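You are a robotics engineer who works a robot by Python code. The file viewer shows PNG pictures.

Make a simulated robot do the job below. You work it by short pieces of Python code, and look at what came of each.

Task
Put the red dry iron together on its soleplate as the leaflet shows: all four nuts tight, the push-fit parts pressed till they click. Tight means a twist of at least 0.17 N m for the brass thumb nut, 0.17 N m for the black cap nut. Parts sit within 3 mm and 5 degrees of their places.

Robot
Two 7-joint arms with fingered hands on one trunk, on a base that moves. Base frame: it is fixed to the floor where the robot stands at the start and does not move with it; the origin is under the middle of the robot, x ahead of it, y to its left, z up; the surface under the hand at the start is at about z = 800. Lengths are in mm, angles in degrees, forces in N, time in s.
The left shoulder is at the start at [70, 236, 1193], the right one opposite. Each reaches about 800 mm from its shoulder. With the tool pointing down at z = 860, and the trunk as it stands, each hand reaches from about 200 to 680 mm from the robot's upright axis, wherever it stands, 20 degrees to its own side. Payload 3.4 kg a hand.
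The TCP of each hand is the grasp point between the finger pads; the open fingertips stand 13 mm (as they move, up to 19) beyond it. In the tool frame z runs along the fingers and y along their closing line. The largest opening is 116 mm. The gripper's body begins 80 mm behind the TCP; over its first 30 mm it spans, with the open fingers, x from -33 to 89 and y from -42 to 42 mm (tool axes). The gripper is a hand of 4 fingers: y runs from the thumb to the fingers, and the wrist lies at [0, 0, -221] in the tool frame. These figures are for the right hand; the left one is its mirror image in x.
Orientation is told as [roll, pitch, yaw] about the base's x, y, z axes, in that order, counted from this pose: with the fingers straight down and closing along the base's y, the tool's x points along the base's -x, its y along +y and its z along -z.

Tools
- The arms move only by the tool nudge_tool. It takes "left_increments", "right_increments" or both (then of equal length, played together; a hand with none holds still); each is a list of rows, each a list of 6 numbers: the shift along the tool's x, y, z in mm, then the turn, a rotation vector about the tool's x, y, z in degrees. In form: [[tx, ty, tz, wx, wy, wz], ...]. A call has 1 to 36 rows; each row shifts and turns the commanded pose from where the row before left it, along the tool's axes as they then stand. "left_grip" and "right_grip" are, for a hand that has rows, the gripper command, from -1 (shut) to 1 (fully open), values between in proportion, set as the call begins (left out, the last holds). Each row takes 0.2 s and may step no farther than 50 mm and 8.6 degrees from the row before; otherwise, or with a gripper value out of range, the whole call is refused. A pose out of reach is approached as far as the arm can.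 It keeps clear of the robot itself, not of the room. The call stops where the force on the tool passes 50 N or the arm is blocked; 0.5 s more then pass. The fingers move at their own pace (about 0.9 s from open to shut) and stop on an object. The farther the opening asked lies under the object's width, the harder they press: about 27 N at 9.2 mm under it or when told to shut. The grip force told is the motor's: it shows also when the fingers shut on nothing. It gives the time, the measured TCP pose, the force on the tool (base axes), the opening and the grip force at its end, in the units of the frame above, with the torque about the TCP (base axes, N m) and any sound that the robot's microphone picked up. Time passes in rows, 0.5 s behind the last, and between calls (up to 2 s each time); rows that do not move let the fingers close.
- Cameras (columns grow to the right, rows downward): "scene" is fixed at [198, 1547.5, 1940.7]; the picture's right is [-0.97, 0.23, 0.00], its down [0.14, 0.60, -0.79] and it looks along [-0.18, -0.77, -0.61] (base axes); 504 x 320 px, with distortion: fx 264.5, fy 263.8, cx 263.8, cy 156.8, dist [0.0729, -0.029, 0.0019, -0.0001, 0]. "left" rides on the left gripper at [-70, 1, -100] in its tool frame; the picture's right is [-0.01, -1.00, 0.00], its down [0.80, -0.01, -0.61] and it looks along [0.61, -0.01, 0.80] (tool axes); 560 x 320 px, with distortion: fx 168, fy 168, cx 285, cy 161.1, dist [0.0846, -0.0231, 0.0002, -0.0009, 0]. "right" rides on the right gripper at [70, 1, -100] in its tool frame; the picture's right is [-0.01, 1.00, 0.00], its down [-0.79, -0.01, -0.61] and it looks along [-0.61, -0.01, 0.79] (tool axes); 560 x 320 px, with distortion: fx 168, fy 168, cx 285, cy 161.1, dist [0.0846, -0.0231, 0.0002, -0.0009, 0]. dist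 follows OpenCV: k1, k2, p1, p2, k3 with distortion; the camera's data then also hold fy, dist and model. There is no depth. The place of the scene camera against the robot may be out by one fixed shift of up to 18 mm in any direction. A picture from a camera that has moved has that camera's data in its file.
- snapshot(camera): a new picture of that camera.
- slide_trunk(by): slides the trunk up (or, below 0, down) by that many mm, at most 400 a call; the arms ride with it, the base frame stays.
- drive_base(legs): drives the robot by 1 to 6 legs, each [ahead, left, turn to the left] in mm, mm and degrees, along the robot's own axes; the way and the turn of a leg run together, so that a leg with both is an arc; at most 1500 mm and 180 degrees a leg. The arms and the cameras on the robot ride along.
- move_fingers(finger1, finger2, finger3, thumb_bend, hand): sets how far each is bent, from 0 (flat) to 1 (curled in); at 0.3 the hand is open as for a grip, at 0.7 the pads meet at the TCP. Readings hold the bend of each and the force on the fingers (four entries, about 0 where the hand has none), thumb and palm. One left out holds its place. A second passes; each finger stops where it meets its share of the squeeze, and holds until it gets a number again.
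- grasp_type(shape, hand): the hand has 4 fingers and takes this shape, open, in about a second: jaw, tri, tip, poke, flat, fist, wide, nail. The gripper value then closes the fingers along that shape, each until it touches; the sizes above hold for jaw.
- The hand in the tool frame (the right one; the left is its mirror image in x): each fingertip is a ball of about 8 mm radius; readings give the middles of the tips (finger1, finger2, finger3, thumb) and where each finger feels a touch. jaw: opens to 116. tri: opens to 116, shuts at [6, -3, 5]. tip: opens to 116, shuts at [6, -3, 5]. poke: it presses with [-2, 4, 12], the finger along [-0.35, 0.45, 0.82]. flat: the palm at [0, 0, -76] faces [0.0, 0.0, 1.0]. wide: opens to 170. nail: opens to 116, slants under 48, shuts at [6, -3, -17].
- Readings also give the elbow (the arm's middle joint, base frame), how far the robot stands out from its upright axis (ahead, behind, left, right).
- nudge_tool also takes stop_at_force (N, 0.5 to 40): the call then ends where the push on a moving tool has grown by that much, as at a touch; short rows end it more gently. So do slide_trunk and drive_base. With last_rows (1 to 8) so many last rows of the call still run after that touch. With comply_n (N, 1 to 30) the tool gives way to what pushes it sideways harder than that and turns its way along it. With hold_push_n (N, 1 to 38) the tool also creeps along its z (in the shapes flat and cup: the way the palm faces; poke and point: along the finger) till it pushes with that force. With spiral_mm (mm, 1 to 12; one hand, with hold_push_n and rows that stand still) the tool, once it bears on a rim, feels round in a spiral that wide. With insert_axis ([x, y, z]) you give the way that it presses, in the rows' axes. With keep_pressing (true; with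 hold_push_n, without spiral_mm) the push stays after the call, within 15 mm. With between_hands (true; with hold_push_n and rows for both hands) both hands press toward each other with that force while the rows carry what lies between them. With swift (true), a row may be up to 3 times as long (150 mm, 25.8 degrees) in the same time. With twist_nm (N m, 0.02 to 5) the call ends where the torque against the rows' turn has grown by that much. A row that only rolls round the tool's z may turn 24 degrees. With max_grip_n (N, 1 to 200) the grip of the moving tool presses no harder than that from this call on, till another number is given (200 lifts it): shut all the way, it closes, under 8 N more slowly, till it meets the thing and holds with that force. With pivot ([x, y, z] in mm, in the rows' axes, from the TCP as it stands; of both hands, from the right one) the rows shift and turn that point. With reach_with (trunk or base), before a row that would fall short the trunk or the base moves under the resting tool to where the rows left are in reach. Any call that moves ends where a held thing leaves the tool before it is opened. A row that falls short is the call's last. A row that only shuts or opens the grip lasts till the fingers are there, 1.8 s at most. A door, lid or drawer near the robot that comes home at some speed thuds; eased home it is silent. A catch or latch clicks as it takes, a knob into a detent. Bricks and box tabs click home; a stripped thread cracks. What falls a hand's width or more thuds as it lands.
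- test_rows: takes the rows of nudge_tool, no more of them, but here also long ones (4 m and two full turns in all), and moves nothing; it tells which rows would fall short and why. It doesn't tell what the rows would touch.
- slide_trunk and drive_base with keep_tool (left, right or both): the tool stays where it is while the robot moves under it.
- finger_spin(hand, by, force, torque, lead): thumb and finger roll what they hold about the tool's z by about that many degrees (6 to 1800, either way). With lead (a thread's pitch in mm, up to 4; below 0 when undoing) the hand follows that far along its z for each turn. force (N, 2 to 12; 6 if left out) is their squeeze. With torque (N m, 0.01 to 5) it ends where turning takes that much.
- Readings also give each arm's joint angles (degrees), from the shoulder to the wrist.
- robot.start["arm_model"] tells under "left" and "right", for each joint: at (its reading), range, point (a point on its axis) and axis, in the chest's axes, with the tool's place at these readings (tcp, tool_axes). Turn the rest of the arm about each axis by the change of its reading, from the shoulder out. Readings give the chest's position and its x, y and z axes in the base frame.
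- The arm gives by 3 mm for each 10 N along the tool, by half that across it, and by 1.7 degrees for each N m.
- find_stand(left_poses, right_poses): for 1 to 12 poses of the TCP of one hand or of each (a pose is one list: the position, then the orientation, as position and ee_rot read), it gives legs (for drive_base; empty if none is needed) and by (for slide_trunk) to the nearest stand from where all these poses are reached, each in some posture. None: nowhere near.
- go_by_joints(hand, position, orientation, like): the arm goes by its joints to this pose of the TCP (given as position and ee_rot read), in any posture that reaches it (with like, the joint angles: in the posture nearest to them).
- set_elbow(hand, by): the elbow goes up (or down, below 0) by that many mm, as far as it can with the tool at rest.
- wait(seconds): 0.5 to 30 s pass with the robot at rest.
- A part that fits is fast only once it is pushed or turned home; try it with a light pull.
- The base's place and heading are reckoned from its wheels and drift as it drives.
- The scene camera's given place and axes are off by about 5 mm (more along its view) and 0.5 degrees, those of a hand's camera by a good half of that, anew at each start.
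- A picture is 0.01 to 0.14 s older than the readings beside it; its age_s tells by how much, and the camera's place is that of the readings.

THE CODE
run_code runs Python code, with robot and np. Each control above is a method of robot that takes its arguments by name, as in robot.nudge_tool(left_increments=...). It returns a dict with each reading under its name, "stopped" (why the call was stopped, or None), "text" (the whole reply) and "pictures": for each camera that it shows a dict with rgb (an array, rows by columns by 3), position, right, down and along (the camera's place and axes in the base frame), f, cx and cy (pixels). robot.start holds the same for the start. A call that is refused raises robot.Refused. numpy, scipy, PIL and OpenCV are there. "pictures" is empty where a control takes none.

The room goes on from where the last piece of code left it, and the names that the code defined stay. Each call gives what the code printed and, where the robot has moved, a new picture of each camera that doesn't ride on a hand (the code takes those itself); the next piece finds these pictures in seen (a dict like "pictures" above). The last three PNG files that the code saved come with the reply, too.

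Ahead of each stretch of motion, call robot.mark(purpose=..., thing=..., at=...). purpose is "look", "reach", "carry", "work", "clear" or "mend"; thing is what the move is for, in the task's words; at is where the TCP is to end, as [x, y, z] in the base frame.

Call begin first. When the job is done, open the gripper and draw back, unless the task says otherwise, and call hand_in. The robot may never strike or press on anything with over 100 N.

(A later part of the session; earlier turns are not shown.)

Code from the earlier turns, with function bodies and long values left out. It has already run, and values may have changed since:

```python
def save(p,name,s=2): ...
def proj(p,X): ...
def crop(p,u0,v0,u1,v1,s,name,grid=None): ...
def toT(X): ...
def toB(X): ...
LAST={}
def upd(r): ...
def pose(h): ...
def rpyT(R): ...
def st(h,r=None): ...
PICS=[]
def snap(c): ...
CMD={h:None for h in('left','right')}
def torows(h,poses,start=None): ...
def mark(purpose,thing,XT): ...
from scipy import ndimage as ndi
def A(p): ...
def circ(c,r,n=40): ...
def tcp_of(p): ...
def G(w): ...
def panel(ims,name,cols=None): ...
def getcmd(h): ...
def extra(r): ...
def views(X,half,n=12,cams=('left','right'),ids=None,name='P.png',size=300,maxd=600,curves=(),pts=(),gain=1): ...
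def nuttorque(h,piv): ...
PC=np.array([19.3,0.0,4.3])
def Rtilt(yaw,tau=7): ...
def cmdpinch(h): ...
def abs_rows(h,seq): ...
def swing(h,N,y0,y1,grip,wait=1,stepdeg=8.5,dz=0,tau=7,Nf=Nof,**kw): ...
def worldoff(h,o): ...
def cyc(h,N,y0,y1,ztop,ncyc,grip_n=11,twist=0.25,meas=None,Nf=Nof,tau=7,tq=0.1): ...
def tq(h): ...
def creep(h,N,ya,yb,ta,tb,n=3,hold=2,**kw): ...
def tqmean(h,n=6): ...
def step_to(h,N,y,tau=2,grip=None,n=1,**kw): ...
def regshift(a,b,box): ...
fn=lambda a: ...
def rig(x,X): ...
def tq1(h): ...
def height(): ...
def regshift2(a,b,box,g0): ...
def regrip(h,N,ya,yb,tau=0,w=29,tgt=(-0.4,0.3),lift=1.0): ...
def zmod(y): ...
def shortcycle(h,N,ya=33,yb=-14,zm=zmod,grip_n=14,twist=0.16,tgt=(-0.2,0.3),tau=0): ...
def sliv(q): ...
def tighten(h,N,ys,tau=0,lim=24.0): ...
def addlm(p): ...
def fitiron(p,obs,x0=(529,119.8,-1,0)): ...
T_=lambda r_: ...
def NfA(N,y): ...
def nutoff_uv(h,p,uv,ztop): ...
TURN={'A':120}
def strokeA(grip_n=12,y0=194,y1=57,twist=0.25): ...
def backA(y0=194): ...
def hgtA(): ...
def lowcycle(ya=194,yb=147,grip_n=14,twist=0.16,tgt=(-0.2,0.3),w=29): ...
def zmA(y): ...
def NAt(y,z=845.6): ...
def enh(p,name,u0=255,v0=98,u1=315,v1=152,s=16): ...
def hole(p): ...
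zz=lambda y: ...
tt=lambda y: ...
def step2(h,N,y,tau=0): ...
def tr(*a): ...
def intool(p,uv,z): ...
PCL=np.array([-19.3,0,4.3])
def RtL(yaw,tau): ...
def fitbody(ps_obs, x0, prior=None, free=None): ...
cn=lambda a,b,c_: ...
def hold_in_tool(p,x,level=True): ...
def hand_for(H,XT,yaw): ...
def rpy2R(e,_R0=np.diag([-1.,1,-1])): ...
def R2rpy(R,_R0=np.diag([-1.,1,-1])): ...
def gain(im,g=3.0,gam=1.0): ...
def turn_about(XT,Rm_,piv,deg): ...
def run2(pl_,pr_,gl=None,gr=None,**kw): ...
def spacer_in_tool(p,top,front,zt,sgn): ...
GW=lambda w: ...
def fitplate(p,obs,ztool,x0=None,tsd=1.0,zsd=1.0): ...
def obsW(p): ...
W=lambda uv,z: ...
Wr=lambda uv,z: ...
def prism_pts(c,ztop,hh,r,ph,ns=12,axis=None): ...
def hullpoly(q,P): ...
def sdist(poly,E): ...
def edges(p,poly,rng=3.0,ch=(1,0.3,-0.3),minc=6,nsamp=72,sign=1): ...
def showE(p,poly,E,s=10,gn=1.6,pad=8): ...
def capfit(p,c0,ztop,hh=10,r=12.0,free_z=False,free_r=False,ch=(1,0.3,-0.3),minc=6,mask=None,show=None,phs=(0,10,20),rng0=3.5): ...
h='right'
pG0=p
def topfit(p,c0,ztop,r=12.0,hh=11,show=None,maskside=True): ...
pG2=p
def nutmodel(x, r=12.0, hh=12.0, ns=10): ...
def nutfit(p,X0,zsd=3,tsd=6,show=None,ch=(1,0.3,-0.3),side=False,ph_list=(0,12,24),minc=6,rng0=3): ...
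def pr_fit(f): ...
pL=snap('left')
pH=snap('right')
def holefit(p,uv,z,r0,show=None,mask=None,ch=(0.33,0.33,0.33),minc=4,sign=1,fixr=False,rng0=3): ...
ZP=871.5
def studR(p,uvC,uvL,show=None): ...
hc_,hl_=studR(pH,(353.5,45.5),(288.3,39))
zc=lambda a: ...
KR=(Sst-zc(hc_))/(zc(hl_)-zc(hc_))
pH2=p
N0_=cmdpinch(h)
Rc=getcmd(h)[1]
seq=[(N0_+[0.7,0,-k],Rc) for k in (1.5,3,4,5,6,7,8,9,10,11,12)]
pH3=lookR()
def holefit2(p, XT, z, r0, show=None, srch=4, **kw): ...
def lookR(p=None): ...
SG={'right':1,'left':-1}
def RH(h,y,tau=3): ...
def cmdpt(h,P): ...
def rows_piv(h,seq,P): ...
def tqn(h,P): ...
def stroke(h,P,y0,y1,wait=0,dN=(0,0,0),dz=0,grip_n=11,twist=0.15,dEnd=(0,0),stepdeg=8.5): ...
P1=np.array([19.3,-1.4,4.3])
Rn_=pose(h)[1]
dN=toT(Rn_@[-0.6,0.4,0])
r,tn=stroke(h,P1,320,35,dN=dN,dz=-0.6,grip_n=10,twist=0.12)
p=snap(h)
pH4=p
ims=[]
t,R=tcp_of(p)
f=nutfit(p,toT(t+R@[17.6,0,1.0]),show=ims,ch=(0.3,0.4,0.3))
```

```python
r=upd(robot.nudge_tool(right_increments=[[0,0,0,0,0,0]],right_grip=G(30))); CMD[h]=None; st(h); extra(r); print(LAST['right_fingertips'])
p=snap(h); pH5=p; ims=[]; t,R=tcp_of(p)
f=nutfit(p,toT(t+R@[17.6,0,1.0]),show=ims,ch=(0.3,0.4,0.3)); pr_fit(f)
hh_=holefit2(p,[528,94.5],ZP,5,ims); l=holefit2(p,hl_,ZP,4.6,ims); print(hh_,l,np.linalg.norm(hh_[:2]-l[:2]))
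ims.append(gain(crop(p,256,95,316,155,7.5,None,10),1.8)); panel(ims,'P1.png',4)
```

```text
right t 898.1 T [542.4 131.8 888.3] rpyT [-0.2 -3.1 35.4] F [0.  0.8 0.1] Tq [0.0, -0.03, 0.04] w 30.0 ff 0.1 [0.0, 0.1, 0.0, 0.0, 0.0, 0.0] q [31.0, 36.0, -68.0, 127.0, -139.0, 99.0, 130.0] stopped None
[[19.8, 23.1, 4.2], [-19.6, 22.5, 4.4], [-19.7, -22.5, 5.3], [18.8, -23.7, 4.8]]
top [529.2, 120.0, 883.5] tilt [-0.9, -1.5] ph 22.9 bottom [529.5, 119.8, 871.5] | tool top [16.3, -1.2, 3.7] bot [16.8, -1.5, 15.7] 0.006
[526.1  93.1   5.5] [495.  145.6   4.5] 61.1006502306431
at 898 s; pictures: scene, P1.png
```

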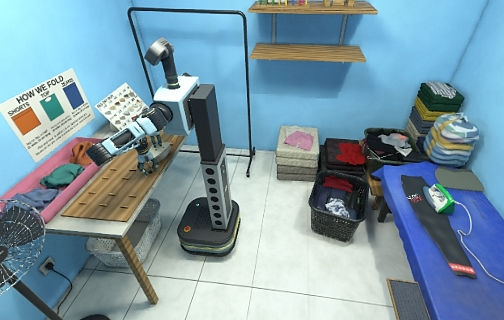

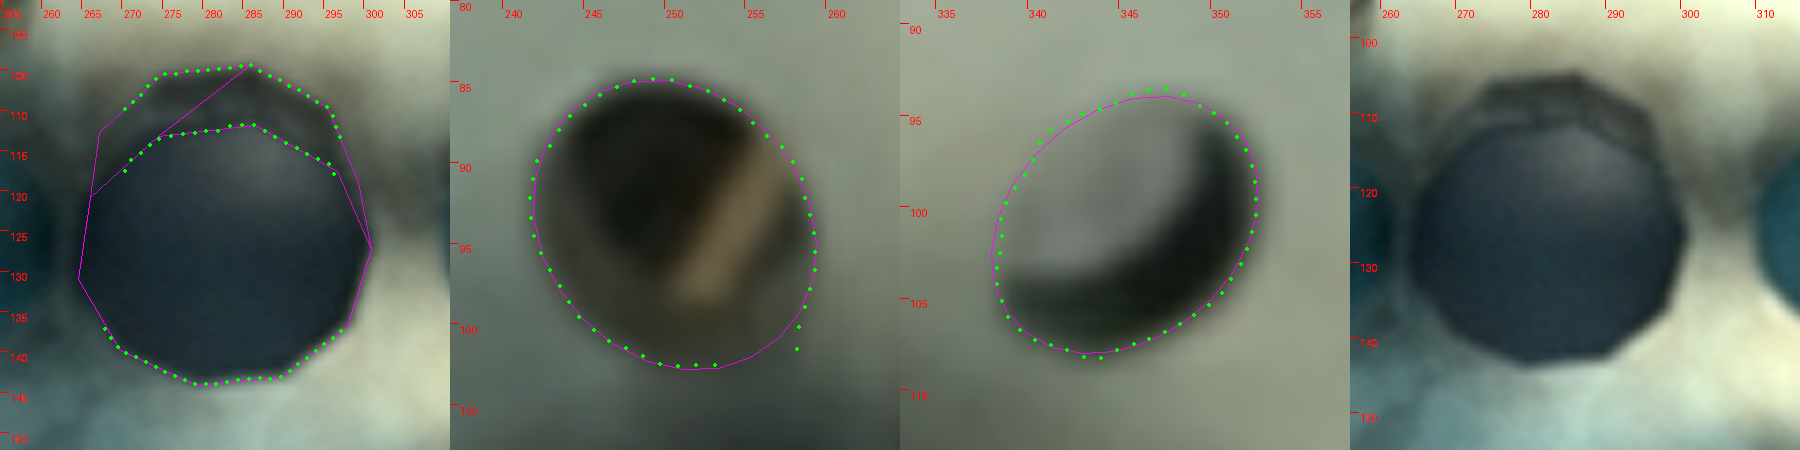

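```python
ims=[]
for p,ch in ((pG0,(1,0.3,-0.3)),(pH5,(0.3,0.4,0.3))):
    t,R=tcp_of(p); f=nutfit(p,toT(t+R@[17.0,0,2.0]),show=ims,ch=ch,side=True,minc=3,zsd=10); pr_fit(f); print(toT(t))
ims+= [gain(crop(p,259,100,309,150,9,None,10),g_) for p,g_ in ((pG0,2.2),(pH4,2.5),(pH5,2.5))]
panel(ims,'P1.png',3)
```

```text
top [692.4, -44.6, 824.4] tilt [2.0, 0.5] ph 35.2 bottom [692.3, -44.2, 812.4] | tool top [18.2, 0.6, 2.6] bot [18.4, 0.7, 14.6] 0.023
[695.2 -26.8 828. ]
top [529.1, 120.0, 883.7] tilt [-1.8, -2.1] ph 21.8 bottom [529.6, 119.6, 871.7] | tool top [16.3, -1.1, 3.5] bot [16.8, -1.6, 15.5] 0.027
[541.6 130.3 888.1]
at 898 s; pictures: P1.png
```

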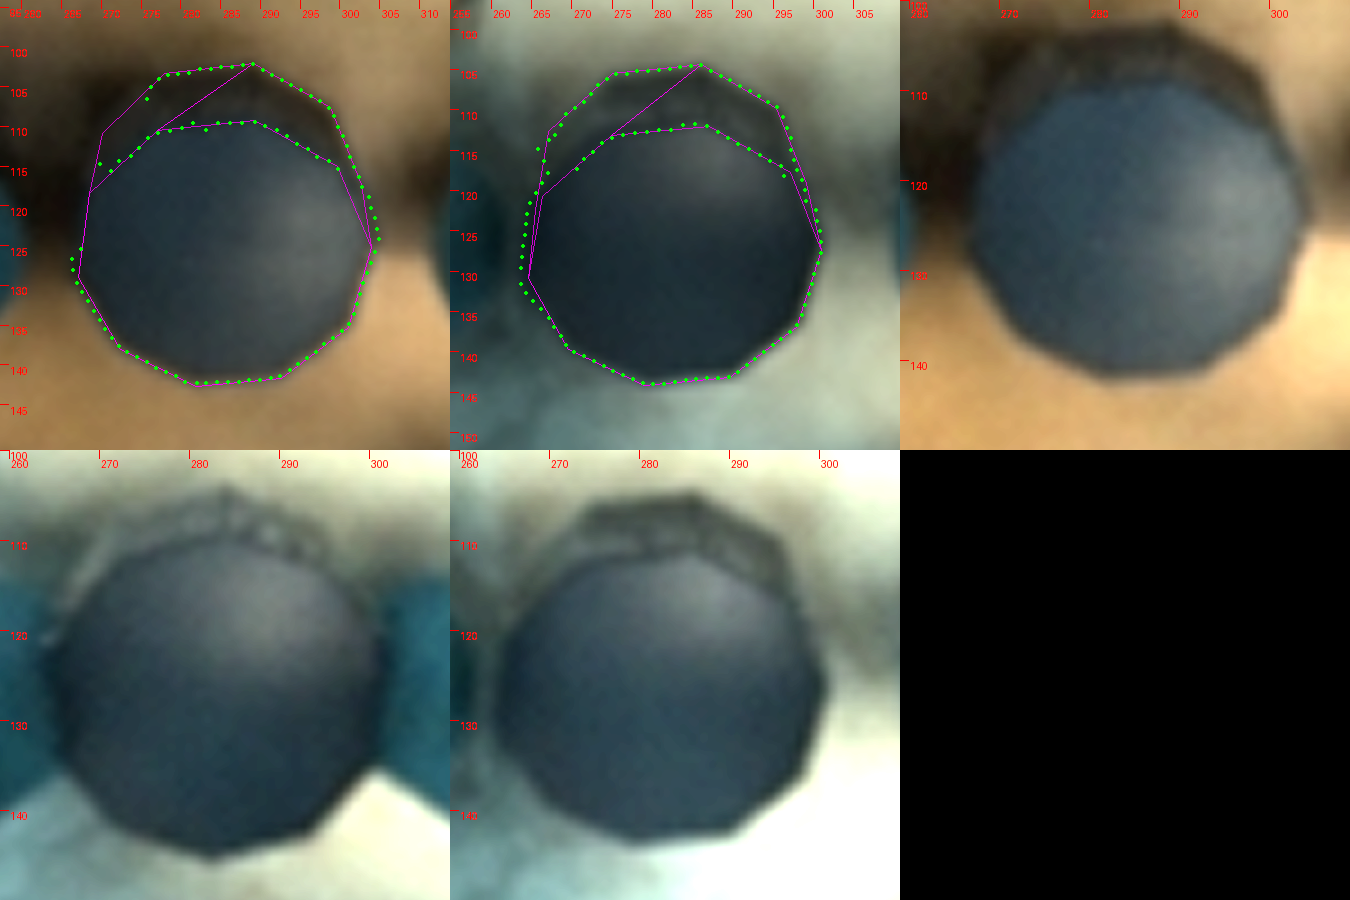

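```python
def back(h,Pnow,y0,y1,w=33,lift=1.0,dz=0,dEnd=(0,0),Pend=None,stepdeg=8.5):
    Pend=np.array([19.2*SG[h],0,4.3]) if Pend is None else Pend
    N0_=cmdpt(h,Pnow); n=int(np.ceil(abs(y1-y0)/stepdeg)); poses=[]
    for k in range(1,n+1):
        f=k/n; g=min(1,k/4); P=Pnow+(Pend-Pnow)*g; R_=RH(h,y0+(y1-y0)*f)
        poses.append((toB(N0_+np.r_[np.array(dEnd)*f,dz*f+lift*min(1,k/2,(n-k)/3)])-R_@P,R_))
    r=upd(robot.nudge_tool(**{h+'_increments':torows(h,poses,start=getcmd(h)),h+'_grip':G(w)})); CMD[h]=None; t,R=pose(h)
    print('back t',LAST['clock'],'cmd pivot',cmdpt(h,Pend),'yaw',rpyT(R)[2],'F',toT(LAST[h+'_force']),LAST[h+'_finger forces'],'q',np.round(LAST[h+'_joint angles']).tolist(),r['stopped']); extra(r); return r
r=back(h,np.array([18.8,-2.0,4.3]),35,320)
pH6=lookR()
```

```text
back t 905.6 cmd pivot [529.6 118.6 881.8] yaw -39.9 F [-0.   0.6  0.8] [0.0, 0.1, 0.0, 0.0, 0.1, 0.0] q [77.0, 39.0, -111.0, 128.0, -119.0, 76.0, -135.0] None
top [530.0, 117.7, 883.1] tilt [-0.4, -0.4] ph 22.6 bottom [530.1, 117.6, 871.1] | tool top [16.6, 0.5, 3.7] bot [17.1, 0.5, 15.7] 0.01
stud (527.16+119.31j) CL 44.54 [528.  178.2   6.5] [496.  147.3   4.6] cam [488.  153.7 981.3]
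at 906 s; pictures: scene, P1.png
```

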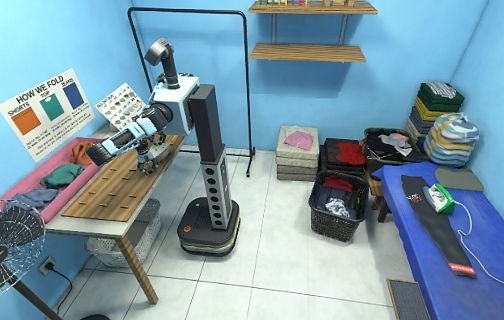

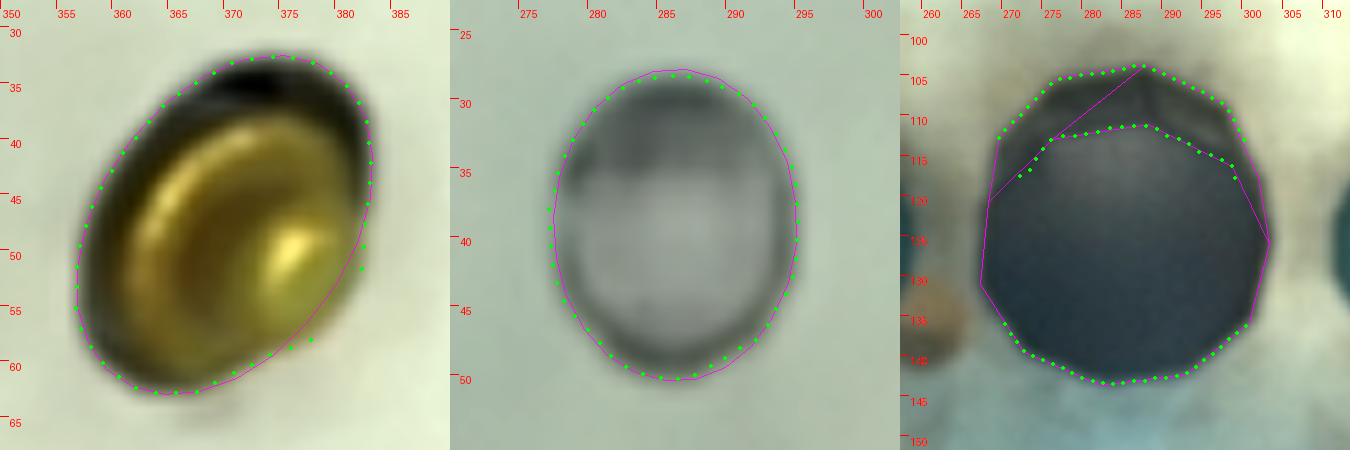

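```python
ims=[]
for p in (PICS[470],pL):
    f=nutfit(p,[509.3,343,823],side=True,show=ims,zsd=10,minc=4); pr_fit(f); print('cam',toT(A(p)['position']))
panel(ims,'P1.png',2)
views([692.3,-44.3,815],25,ids=[pH['id'],pH2['id'],pH4['id'],pH6['id'],pG2['id']],name='P2.png',size=400,curves=[circ([692.3,-44.3,812],12)])
views([509.5,343,818],25,ids=[pH4['id'],pH5['id'],395,415],name='P3.png',size=400,gain=1.8,curves=[circ([509.5,343,812],12),circ([509.5,343,824],12)])
```

```text
top [509.6, 342.8, 821.7] tilt [-3.4, -0.5] ph 24.2 bottom [509.7, 342.1, 809.7] | tool top [-17.9, 4.0, 65.0] bot [-17.4, 4.5, 76.9] 0.009
cam [469.3 369.2 989.2]
top [507.3, 344.6, 826.5] tilt [4.2, -8.3] ph 1.8 bottom [509.0, 345.5, 814.6] | tool top [-20.0, 0.1, 23.2] bot [-21.2, 2.0, 35.0] 0.05
cam [546.5 308.  949.2]
at 906 s; pictures: P1.png, P2.png, P3.png
```

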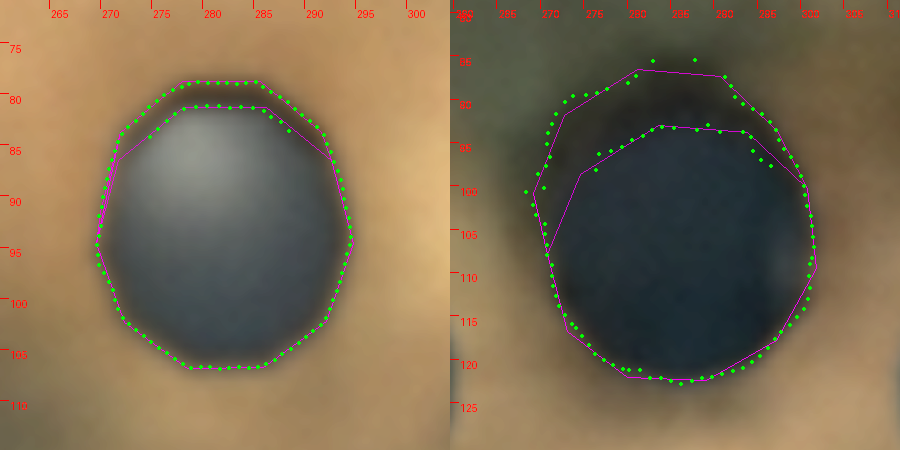

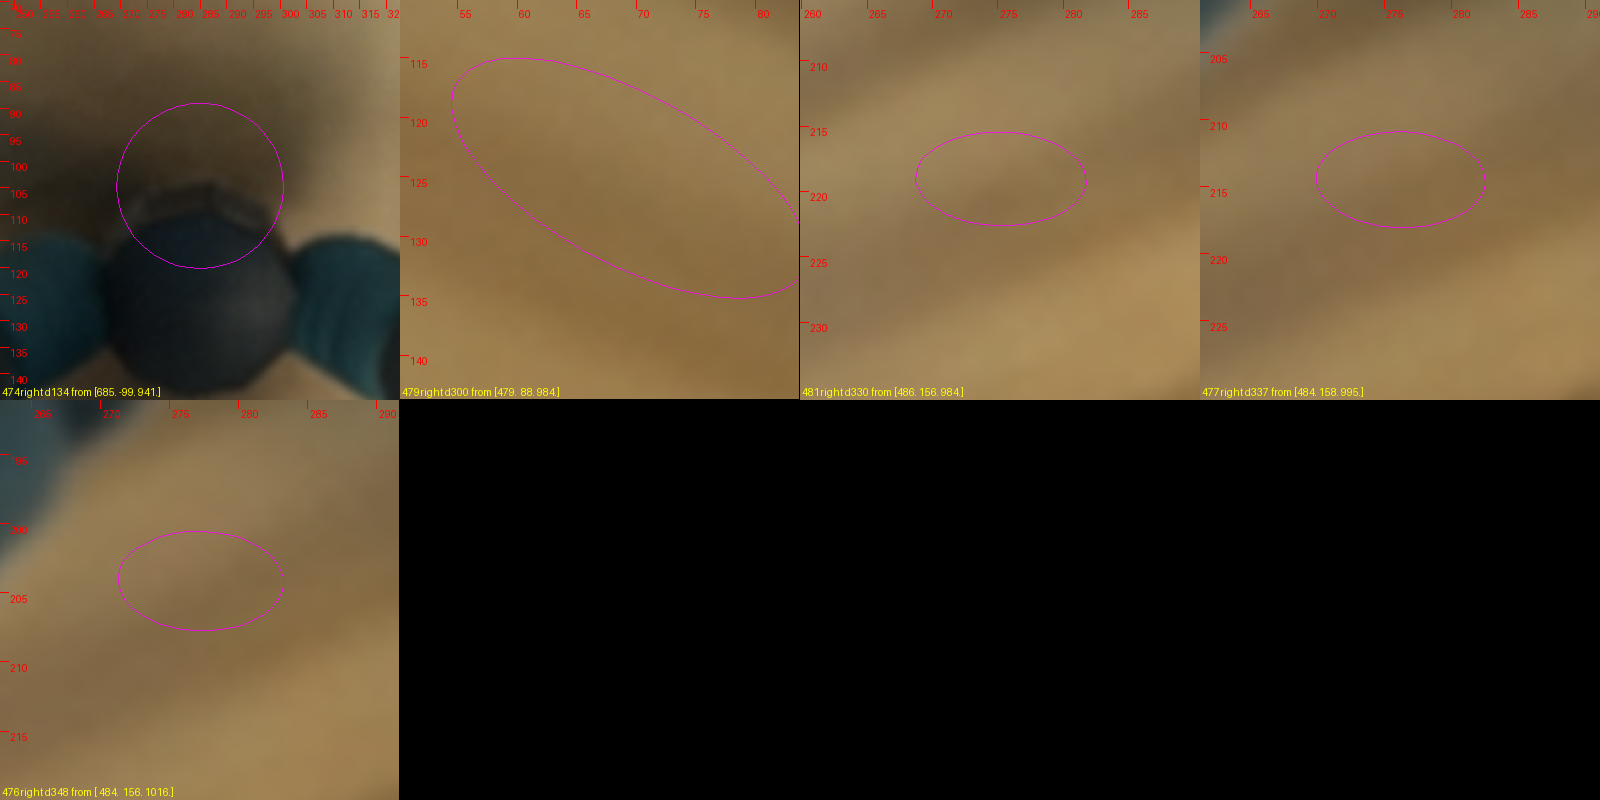

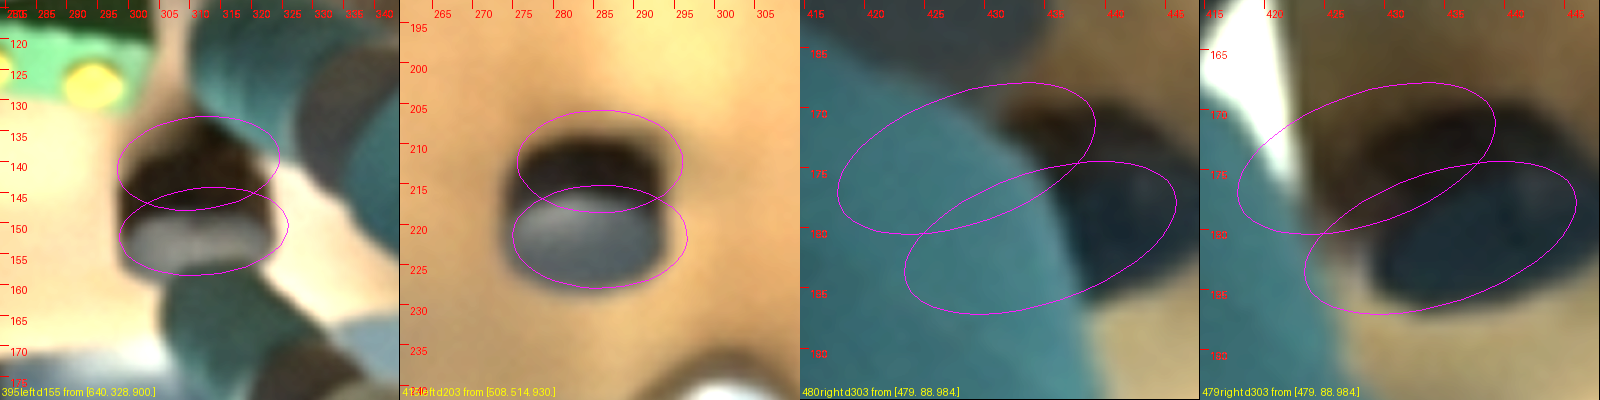

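```python
P0=np.array([19.2,0,4.3]); N0_=cmdpt(h,P0); Rc=RH(h,320)
seq=[(N0_+[-0.5*min(1,k/2),0.4*min(1,k/2),-k],Rc) for k in (1,2,3,4,5,6,7)]
r=upd(robot.nudge_tool(right_increments=rows_piv(h,seq,P0),stop_at_force=2.0)); CMD[h]=None; st(h); extra(r); print(cmdpt(h,P0)); print([l for l in r['text'].split('\n') if 'touch' in l and 'right' in l])
pH7=lookR()
```

```text
right t 907.4 T [544.  106.2 882.7] rpyT [ -0.2  -2.9 -39.9] F [-0.3 -0.3  1. ] Tq [-0.05, 0.04, 0.0] w 33.6 ff 0.0 [0.0, 0.0, 0.0, 0.1, 1.6, 0.0] q [76.0, 38.0, -111.0, 127.0, -120.0, 76.0, -135.0] stopped stopped in row 7 (right hand): the force on the tool changed by as much as was asked; the commanded pose now lies on the row's line, as far along as the tool got
[529.1 119.1 877.3]
['right_touch: [-, -, -, [25.0, -26.8, 14.3]]']
top [528.3, 119.1, 883.8] tilt [-7.6, -6.4] ph 22.0 bottom [529.7, 117.6, 872.0] | tool top [17.9, 1.0, -2.7] bot [16.5, 0.6, 9.2] 0.024
stud (526.7+119.83j) CL 44.37 [527.6 178.5   6.5] [495.7 147.7   4.5] cam [487.5 153.6 975.8]
at 907 s; pictures: scene, P1.png
```

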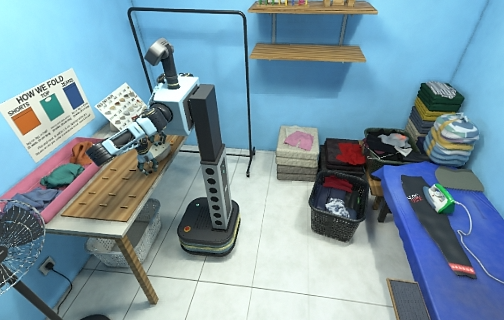

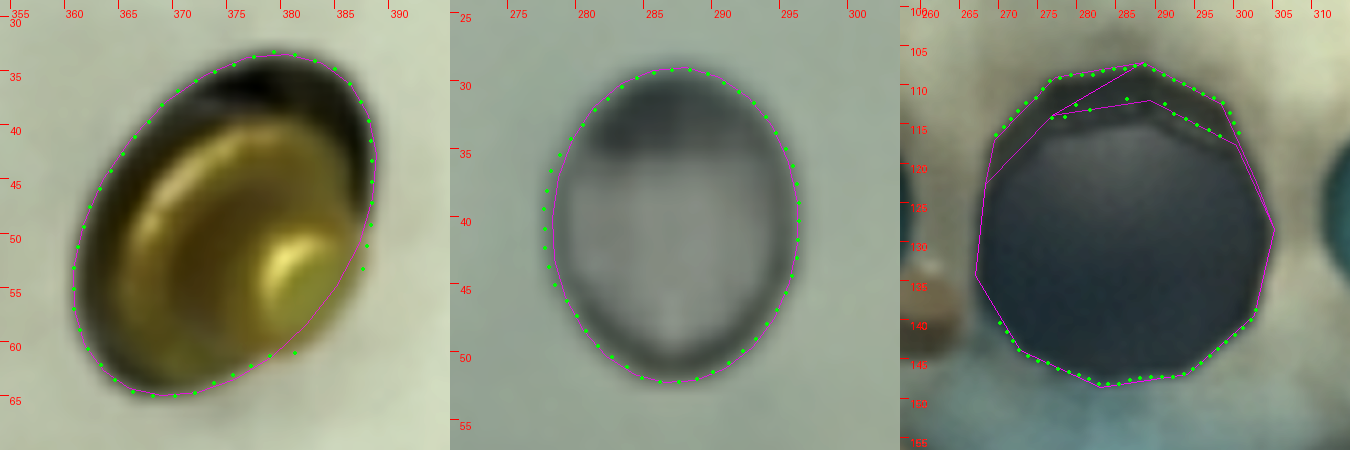

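```python
OFFV={'right':np.array([2.4,-0.7]),'left':np.array([-2.4,-0.7])}
def nutsee(h,ztool,xg=None,p=None,show=None):
    p=p or snap(h); t,R=tcp_of(p); best=None
    for dx in (0,-1.5,1.5):
        f=nutfit(p,toT(t+R@[(16.7+dx)*SG[h],0.5,ztool]),show=None,ch=(0.3,0.4,0.3),tsd=2,zsd=2,ph_list=(0,12,24))
        if best is None or f['cost']<best[0]['cost']: best=(f,dx)
        if f['cost']<0.016: break
    f=best[0]
    if show is not None: nutfit(p,toT(t+R@[(16.7+best[1])*SG[h],0.5,ztool]),show=show,ch=(0.3,0.4,0.3),tsd=2,zsd=2)
    f['p']=p; f['yaw']=rpyT(R)[2]
    print('   nut tool',np.round(f['top_tool'],1).tolist(),'tilt',np.round(f['x'][3:5],1).tolist(),'phase',round(f['x'][5],1),'rel',round((f['x'][5]-f['yaw'])%36,1),f['cost'])
    return f
ims=[]; f=nutsee(h,-0.8,p=pH7,show=ims)
Pn=np.r_[f['top_tool'][:2]+OFFV[h],4.3]; print(Pn)
r,tn=stroke(h,Pn,320,35,wait=2,dN=(0,0,0.9),dz=-0.3,grip_n=10,twist=0.12); TURN['R']+=tn
f=nutsee(h,0.3,show=ims); panel(ims,'P1.png',2)
```

```text
nut tool [16.1, 0.8, -1.3] tilt [-0.9, -0.9] phase 22.9 rel 26.9 0.014
[18.5  0.1  4.3]
STROKE t 915.9 pivot [529.1 119.  877.8] yaw 35.199999999999996 turned 284.9 F [ 0.4 -0.  -0.2] tq 0.015 [8.5, 0.0, 0.1, 0.0, 8.9, 0.0] q [30.0, 36.0, -67.0, 126.0, -140.0, 99.0, 129.0] None
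   nut tool [15.6, 0.5, 0.1] tilt [0.8, -1.7] phase 19.4 rel 20.1 0.008
at 916 s; pictures: scene, P1.png
```

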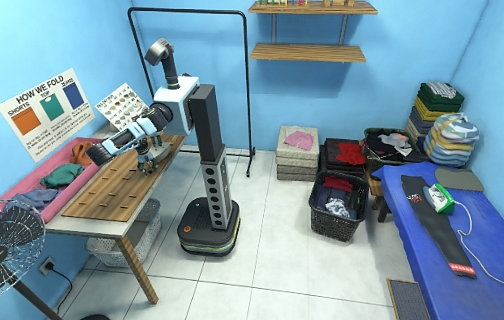

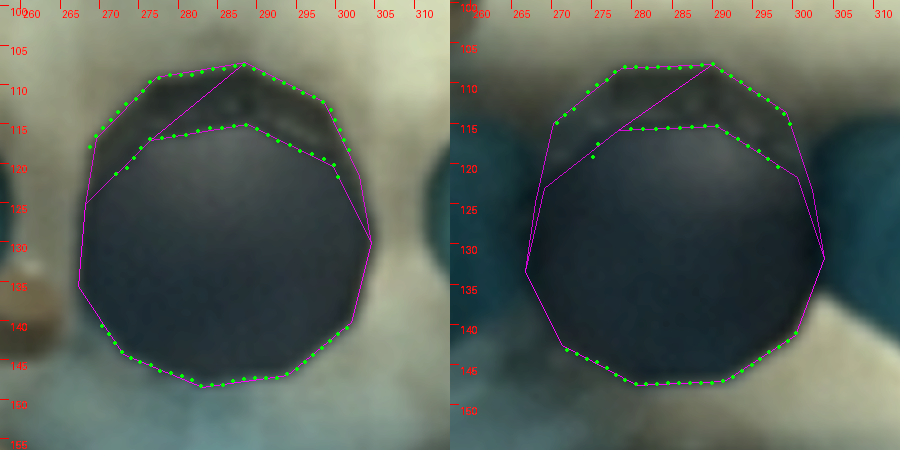

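```python
ZTL={'right':0.1}; ZG={'right':878.0}
def cycle(h,f,y_hi,y_lo,key,show=None):
    Pn=np.r_[f['top_tool'][:2]+OFFV[h],4.3]; z0=cmdpt(h,Pn)[2]
    r=back(h,Pn,y_lo,y_hi,dz=ZG[h]-z0); assert not r['stopped']
    f=nutsee(h,ZTL[h],show=show); Pn=np.r_[f['top_tool'][:2]+OFFV[h],4.3]; e=Pn[:2]-[19.2*SG[h],0]; assert np.hypot(*e)<3,e
    rel0=(f['x'][5]-f['yaw'])%36
    dN=np.zeros(3)
    if abs(e[0])>1.0:   # centre the pinch on the nut as the fingers close
        dN=toT(pose(h)[1]@[e[0]*0.7,0,0]); dN[2]=0; Pn=Pn-[e[0]*0.7,0,0]
    r,tn=stroke(h,Pn,y_hi,y_lo,wait=2,dN=dN,dz=-0.3,grip_n=11,twist=0.12); TURN[key]+=tn
    ZTL[h]+=0.5
    f=nutsee(h,ZTL[h],show=show); f['slip']=((f['x'][5]-f['yaw'])-rel0+18)%36-18; f['r']=r; f['tq']=tqn(h,Pn); print('   slip',round(f['slip'],1),'total',round(TURN[key]))
    return f
ims=[]
for k in range(2):
    f=cycle(h,f,320,35,'R',ims)
    if f['r']['stopped'] or abs(f['tq'])>0.07: break
panel(ims,'P1.png',4)
```

```text
back t 923.4 cmd pivot [529.4 118.6 877.3] yaw -39.99999999999999 F [ 1.  -0.3  0.4] [0.4, 0.1, 0.1, 0.0, 0.1, 0.0] q [76.0, 39.0, -111.0, 127.0, -120.0, 76.0, -135.0] None
   nut tool [17.4, 0.3, -0.8] tilt [-0.6, -0.6] phase 21.8 rel 25.8 0.013
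STROKE t 931.9 pivot [528.1 118.1 877.1] yaw 34.900000000000006 turned 285.1 F [ 0.8  2.7 -0.3] tq 0.034 [10.5, 0.0, 0.0, 0.0, 8.8, 0.0] q [29.0, 36.0, -66.0, 126.0, -140.0, 99.0, 129.0] None
   nut tool [16.9, 0.5, -0.0] tilt [0.7, -0.4] phase 8.9 rel 9.9 0.009
   slip -15.9 total 854
back t 939.4 cmd pivot [528.9 118.5 877.1] yaw -40.10000000000001 F [ 0.5 -0.   2.8] [2.2, 0.1, 0.1, 0.0, 0.1, 0.0] q [76.0, 39.0, -112.0, 127.0, -120.0, 76.0, -135.0] None
   nut tool [15.6, 1.7, 0.2] tilt [-0.8, -1.1] phase 11.5 rel 15.6 0.011
STROKE t 947.2 pivot [529.5 120.1 877.6] yaw 35.099999999999994 turned 284.8 F [-3.   0.3  0.7] tq 0.054 [13.7, 0.0, 0.0, 0.0, 10.5, 0.1] q [30.0, 36.0, -67.0, 126.0, -139.0, 98.0, 129.0] None
   nut tool [15.8, 1.4, 1.1] tilt [0.1, -1.4] phase 32.3 rel 33.2 0.009
   slip 17.6 total 1139
at 947 s; pictures: scene, P1.png
```

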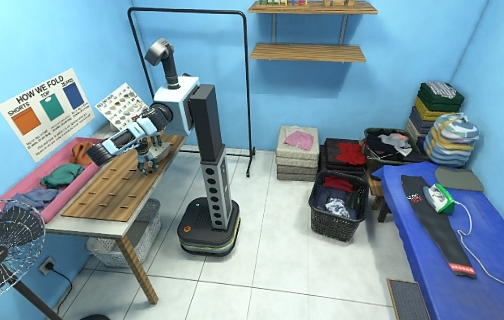

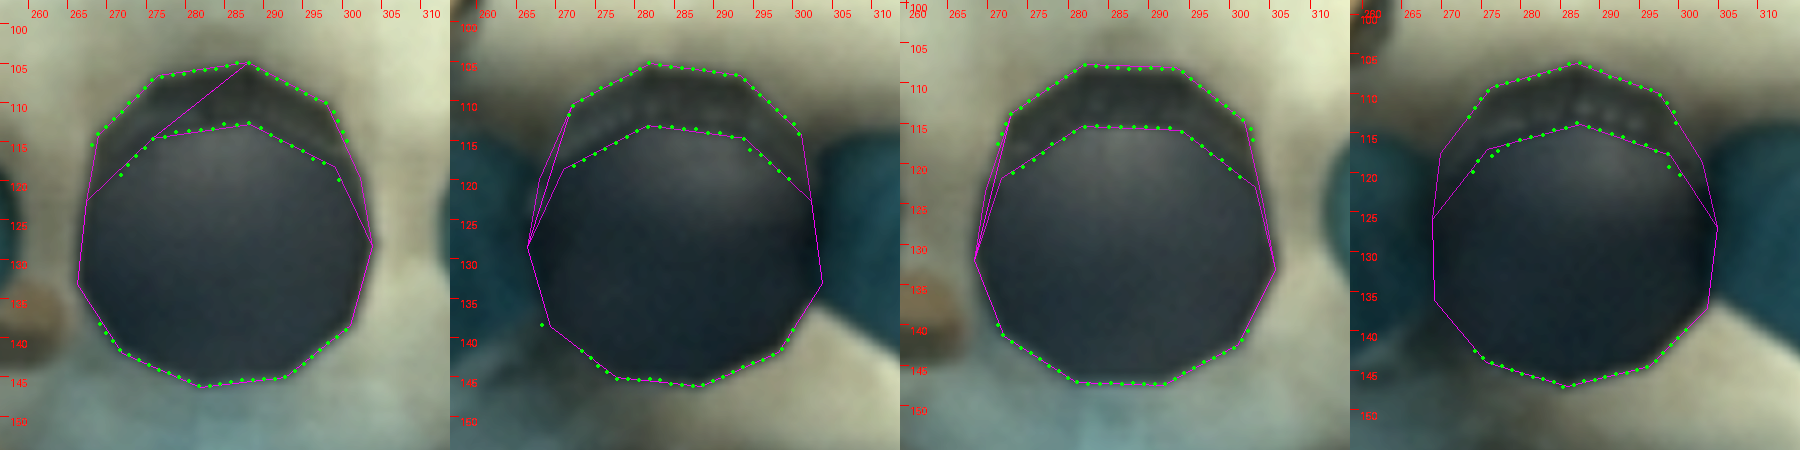

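```python
ZG[h]=878.6; ims=[]
for k in range(2):
    f=cycle(h,f,320,35,'R',ims)
    if f['r']['stopped'] or abs(f['tq'])>0.08: break
panel(ims,'P1.png',4)
```

```text
back t 954.6 cmd pivot [531.  118.4 879.7] yaw -39.79999999999999 F [0.7 0.4 0.4] [0.0, 0.0, 0.0, 0.0, 0.0, 0.1] q [76.0, 39.0, -110.0, 127.0, -119.0, 77.0, -136.0] None
   nut tool [18.1, 1.2, 2.0] tilt [-0.3, -0.3] phase 32.7 rel 0.5 0.011
STROKE t 962.5 pivot [529.  119.5 877.5] yaw 34.800000000000004 turned 285.4 F [-1.9 -1.4  0. ] tq 0.019 [10.4, 0.0, 0.0, 0.1, 10.0, 0.1] q [31.0, 36.0, -67.0, 126.0, -139.0, 98.0, 130.0] None
   nut tool [17.8, 0.9, 2.0] tilt [-0.2, -0.7] phase 10.7 rel 11.9 0.007
   slip 11.4 total 1425
back t 970.0 cmd pivot [530.  117.8 878.6] yaw -40.00000000000001 F [-0.   0.1 -0.9] [0.0, 0.1, 0.0, 0.0, 0.0, 0.0] q [76.0, 39.0, -111.0, 127.0, -119.0, 76.0, -136.0] None
   nut tool [18.0, 0.9, 2.6] tilt [0.0, -0.4] phase 11.7 rel 15.7 0.012
STROKE t 977.9 pivot [529.9 120.1 879. ] yaw 35.1 turned 284.9 F [3.3 1.4 0.2] tq 0.017 [7.8, 0.0, 0.0, 0.1, 8.5, 0.0] q [30.0, 36.0, -66.0, 126.0, -140.0, 99.0, 129.0] None
   nut tool [18.4, 0.9, 3.1] tilt [-0.0, -0.6] phase 2.2 rel 3.1 0.007
   slip -12.6 total 1710
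at 978 s; pictures: scene, P1.png
```

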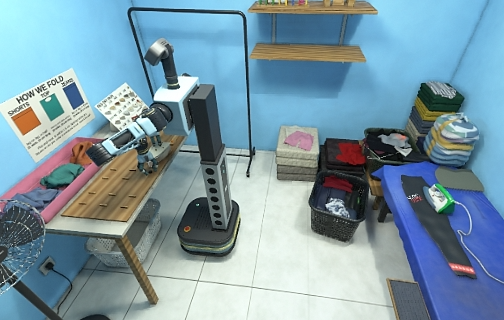

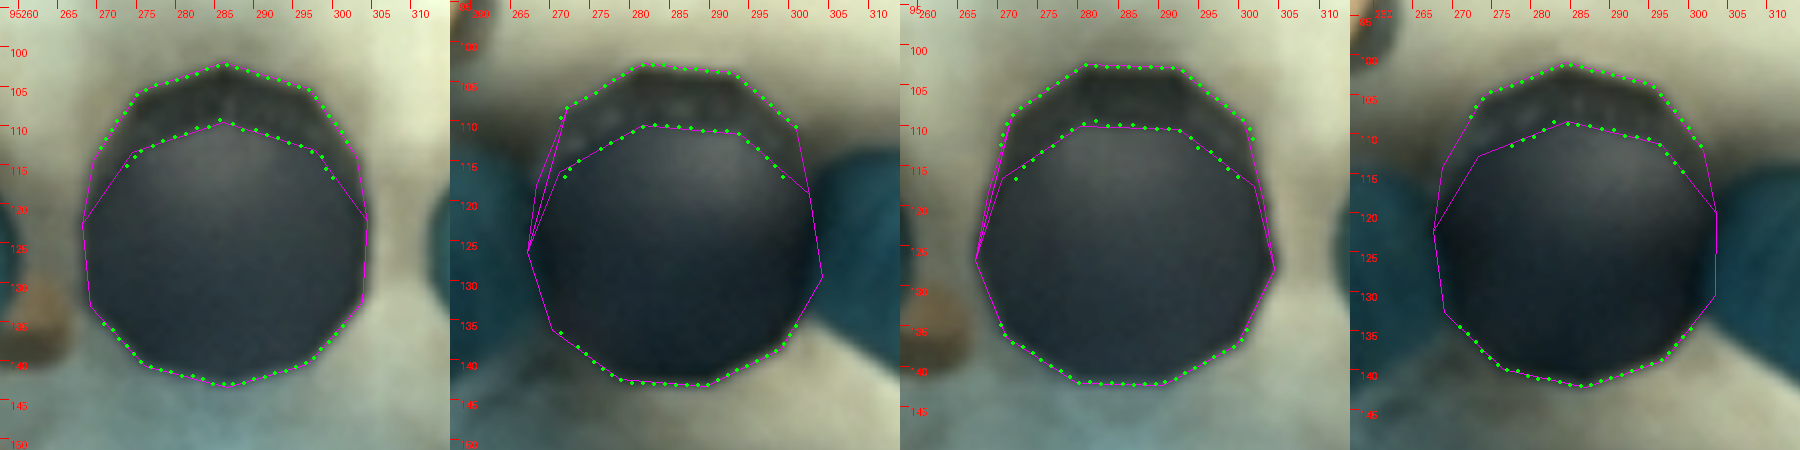

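```python
OFFV['right']=np.array([1.7,-0.8])
def cycle(h,f,y_hi,y_lo,key,show=None,dzb=0.3,dzs=-0.3,grip_n=11,twist=0.12):
    Pn=np.r_[f['top_tool'][:2]+OFFV[h],4.3]
    r=back(h,Pn,y_lo,y_hi,dz=dzb); assert not r['stopped']; ZTL[h]+=dzb
    f=nutsee(h,ZTL[h],show=show); Pn=np.r_[f['top_tool'][:2]+OFFV[h],4.3]; e=Pn[:2]-[19.2*SG[h],0]; assert np.hypot(*e)<3,e
    rel0=(f['x'][5]-f['yaw'])%36
    r,tn=stroke(h,Pn,y_hi,y_lo,wait=2,dz=dzs,grip_n=grip_n,twist=twist); TURN[key]+=tn
    ZTL[h]+=0.55*tn/285+dzs
    f=nutsee(h,ZTL[h],show=show); f['slip']=((f['x'][5]-f['yaw'])-rel0+18)%36-18; f['r']=r; f['tq']=tqn(h,Pn); print('   slip',round(f['slip'],1),'total',round(TURN[key]))
    return f
ZTL[h]=3.0; ims=[]
f=cycle(h,f,320,35,'R',ims,dzb=-0.3,dzs=-0.2,grip_n=12)
panel(ims,'P1.png',4)
```

```text
back t 985.3 cmd pivot [528.8 118.  877.8] yaw -40.2 F [-0.2  0.8 -0.2] [0.1, 0.1, 0.1, 0.1, 0.0, 0.1] q [76.0, 39.0, -110.0, 127.0, -120.0, 77.0, -135.0] None
   nut tool [16.2, 1.3, 3.3] tilt [-0.5, -0.7] phase 2.4 rel 6.5 0.01
STROKE t 993.8 pivot [530.7 119.  877.5] yaw 34.7 turned 285.1 F [-4.3 -1.5  0. ] tq 0.059 [12.0, 0.1, 0.0, 0.0, 9.5, 0.0] q [30.0, 36.0, -67.0, 126.0, -140.0, 98.0, 129.0] None
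   nut tool [16.4, 1.7, 2.6] tilt [0.2, -0.8] phase 26.8 rel 28.0 0.01
   slip -14.5 total 1995
at 994 s; pictures: scene, P1.png
```

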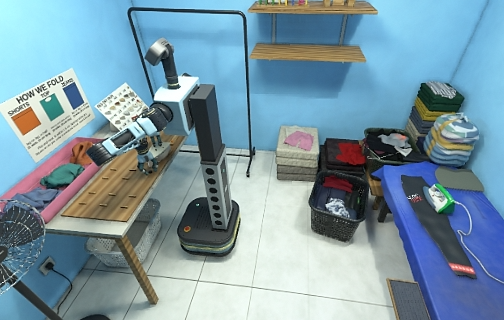

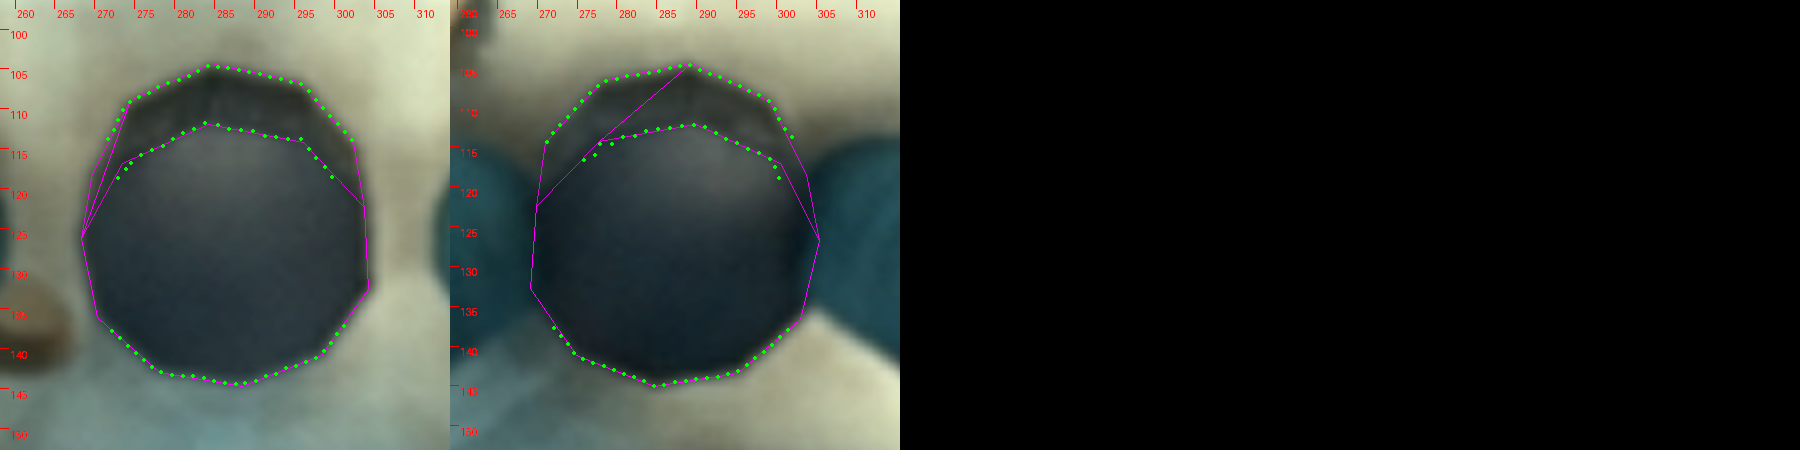

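```python
ims=[]
Pn=np.r_[f['top_tool'][:2]+OFFV[h],4.3]
r=back(h,Pn,35,320,dz=0.2); f=nutsee(h,3.2,show=ims); Pn=np.r_[f['top_tool'][:2]+OFFV[h],4.3]; print(Pn)
def seg(h,Pn,y0,y1,key,f0,wait=0,grip_n=12,show=None,dz=-0.05):
    rel0=(f0['x'][5]-f0['yaw'])%36
    r,tn=stroke(h,Pn,y0,y1,wait=wait,dz=dz,grip_n=grip_n,twist=0.13); TURN[key]+=tn
    f=nutsee(h,f0['top_tool'][2],show=show); f['slip']=((f['x'][5]-f['yaw'])-rel0+12)%36-12; f['r']=r; f['tq']=tqn(h,Pn); print('   slip',round(f['slip'],1),'total',round(TURN[key])); return f
assert np.hypot(*(Pn[:2]-[19.2,0]))<2.5
y=320
for k in range(4):
    y1=y-(51 if k==0 else 78); f=seg(h,Pn,y,y1,'R',f,wait=2*(k==0),show=ims); y=y1
    if f['r']['stopped'] or f['tq']>0.075 or (k>0 and abs(f['slip'])>9): break
panel(ims,'P1.png',5)
```

```text
back t 1003.7 cmd pivot [530.2 118.  877.6] yaw -39.8 F [-0.1  0.5 -0.9] [0.0, 0.0, 0.1, 0.0, 0.1, 0.0] q [76.0, 39.0, -111.0, 127.0, -119.0, 76.0, -136.0] None
   nut tool [18.3, 0.3, 3.0] tilt [-0.4, -0.5] phase 28.0 rel 31.8 0.009
[20.  -0.5  4.3]
STROKE t 1006.5 pivot [530.1 118.5 878.1] yaw -91.09999999999998 turned 51.3 F [ 1.   2.6 -0.9] tq 0.081 [11.2, 0.1, 0.1, 0.0, 9.9, 0.0] q [69.0, 42.0, -104.0, 129.0, -121.0, 81.0, -87.0] None
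   nut tool [18.2, 0.1, 1.8] tilt [-0.6, -0.4] phase 8.1 rel 27.1 0.014
   slip -4.7 total 2046
at 1007 s; pictures: scene
```

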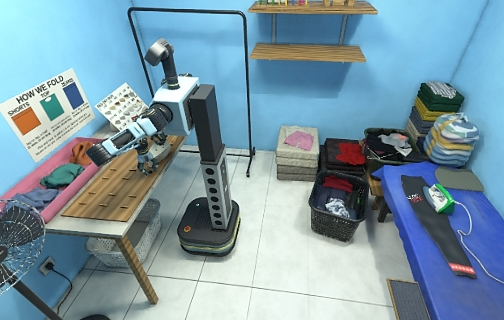

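```python
def tqm(h,P,n=1):
    out=[]
    for i in range(n):
        r=upd(robot.wait(seconds=0.5)); extra(r); t,R=pose(h); r_=R@np.array(P)/1000; Fm=np.array(LAST[h+'_mean force']); out.append(float((np.array(LAST[h+'_torque'])-np.cross(r_,Fm))[2]))
    return round(float(np.mean(out)),3),toT(Fm)
ims=[]; f=seg(h,Pn,y,y-12,'R',f,show=ims,dz=0); y-=12; print(tqm(h,Pn)); panel(ims,'P1.png',1)
```

```text
STROKE t 1007.9 pivot [529.  116.9 877.1] yaw -103.1 turned 12.0 F [ 0.7 -1.5  0.2] tq 0.008 [5.0, 0.0, 0.0, 0.0, 3.8, 0.0] q [67.0, 42.0, -103.0, 129.0, -121.0, 83.0, -76.0] None
   nut tool [17.4, 0.8, -1.6] tilt [0.1, -0.4] phase 5.3 rel 0.5 0.015
   slip 9.4 total 2058
(0.012, array([ 0.6, -0. , -0. ]))
at 1010 s; pictures: scene, P1.png
```

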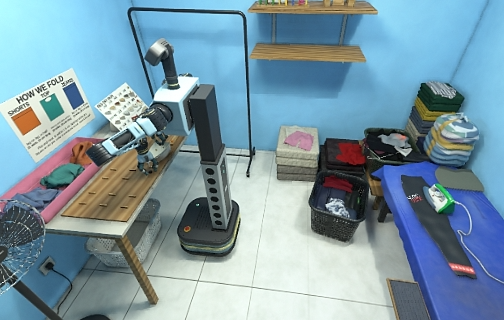

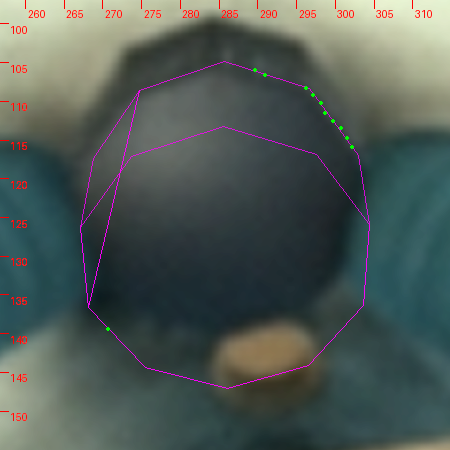

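```python
pa=PICS[f['p']['id']-1]; pb=f['p']; pc_=snap(h)
panel([gain(crop(q,226,70,346,190,5,None,10),1.5) for q in (pa,pb,pc_)],'P1.png',3)
save(pa,'l.png',2); save(pc_,'r.png',2); st(h); print(LAST['right_fingertips'],LAST['right_touch'] if 'right_touch' in LAST else None, LAST.get('right_finger bends'))
```

```text
right t 1009.7 T [525.1  97.7 882.4] rpyT [  -0.1   -2.9 -103.1] F [ 0.5 -1.1  0.4] Tq [-0.0, 0.03, 0.0] w 13.6 ff 5.1 [4.8, 0.0, 0.0, 0.0, 4.3, 0.0] q [67.0, 42.0, -103.0, 129.0, -121.0, 83.0, -76.0] stopped None
[[18.5, 17.1, 4.4], [-19.5, 4.8, 3.9], [-18.6, -5.7, 4.0], [18.5, -18.1, 4.2]] [[18.9, 10.7, 3.7], None, None, [19.7, -12.4, 3.6]] None
at 1011 s; pictures: P1.png, l.png, r.png
```

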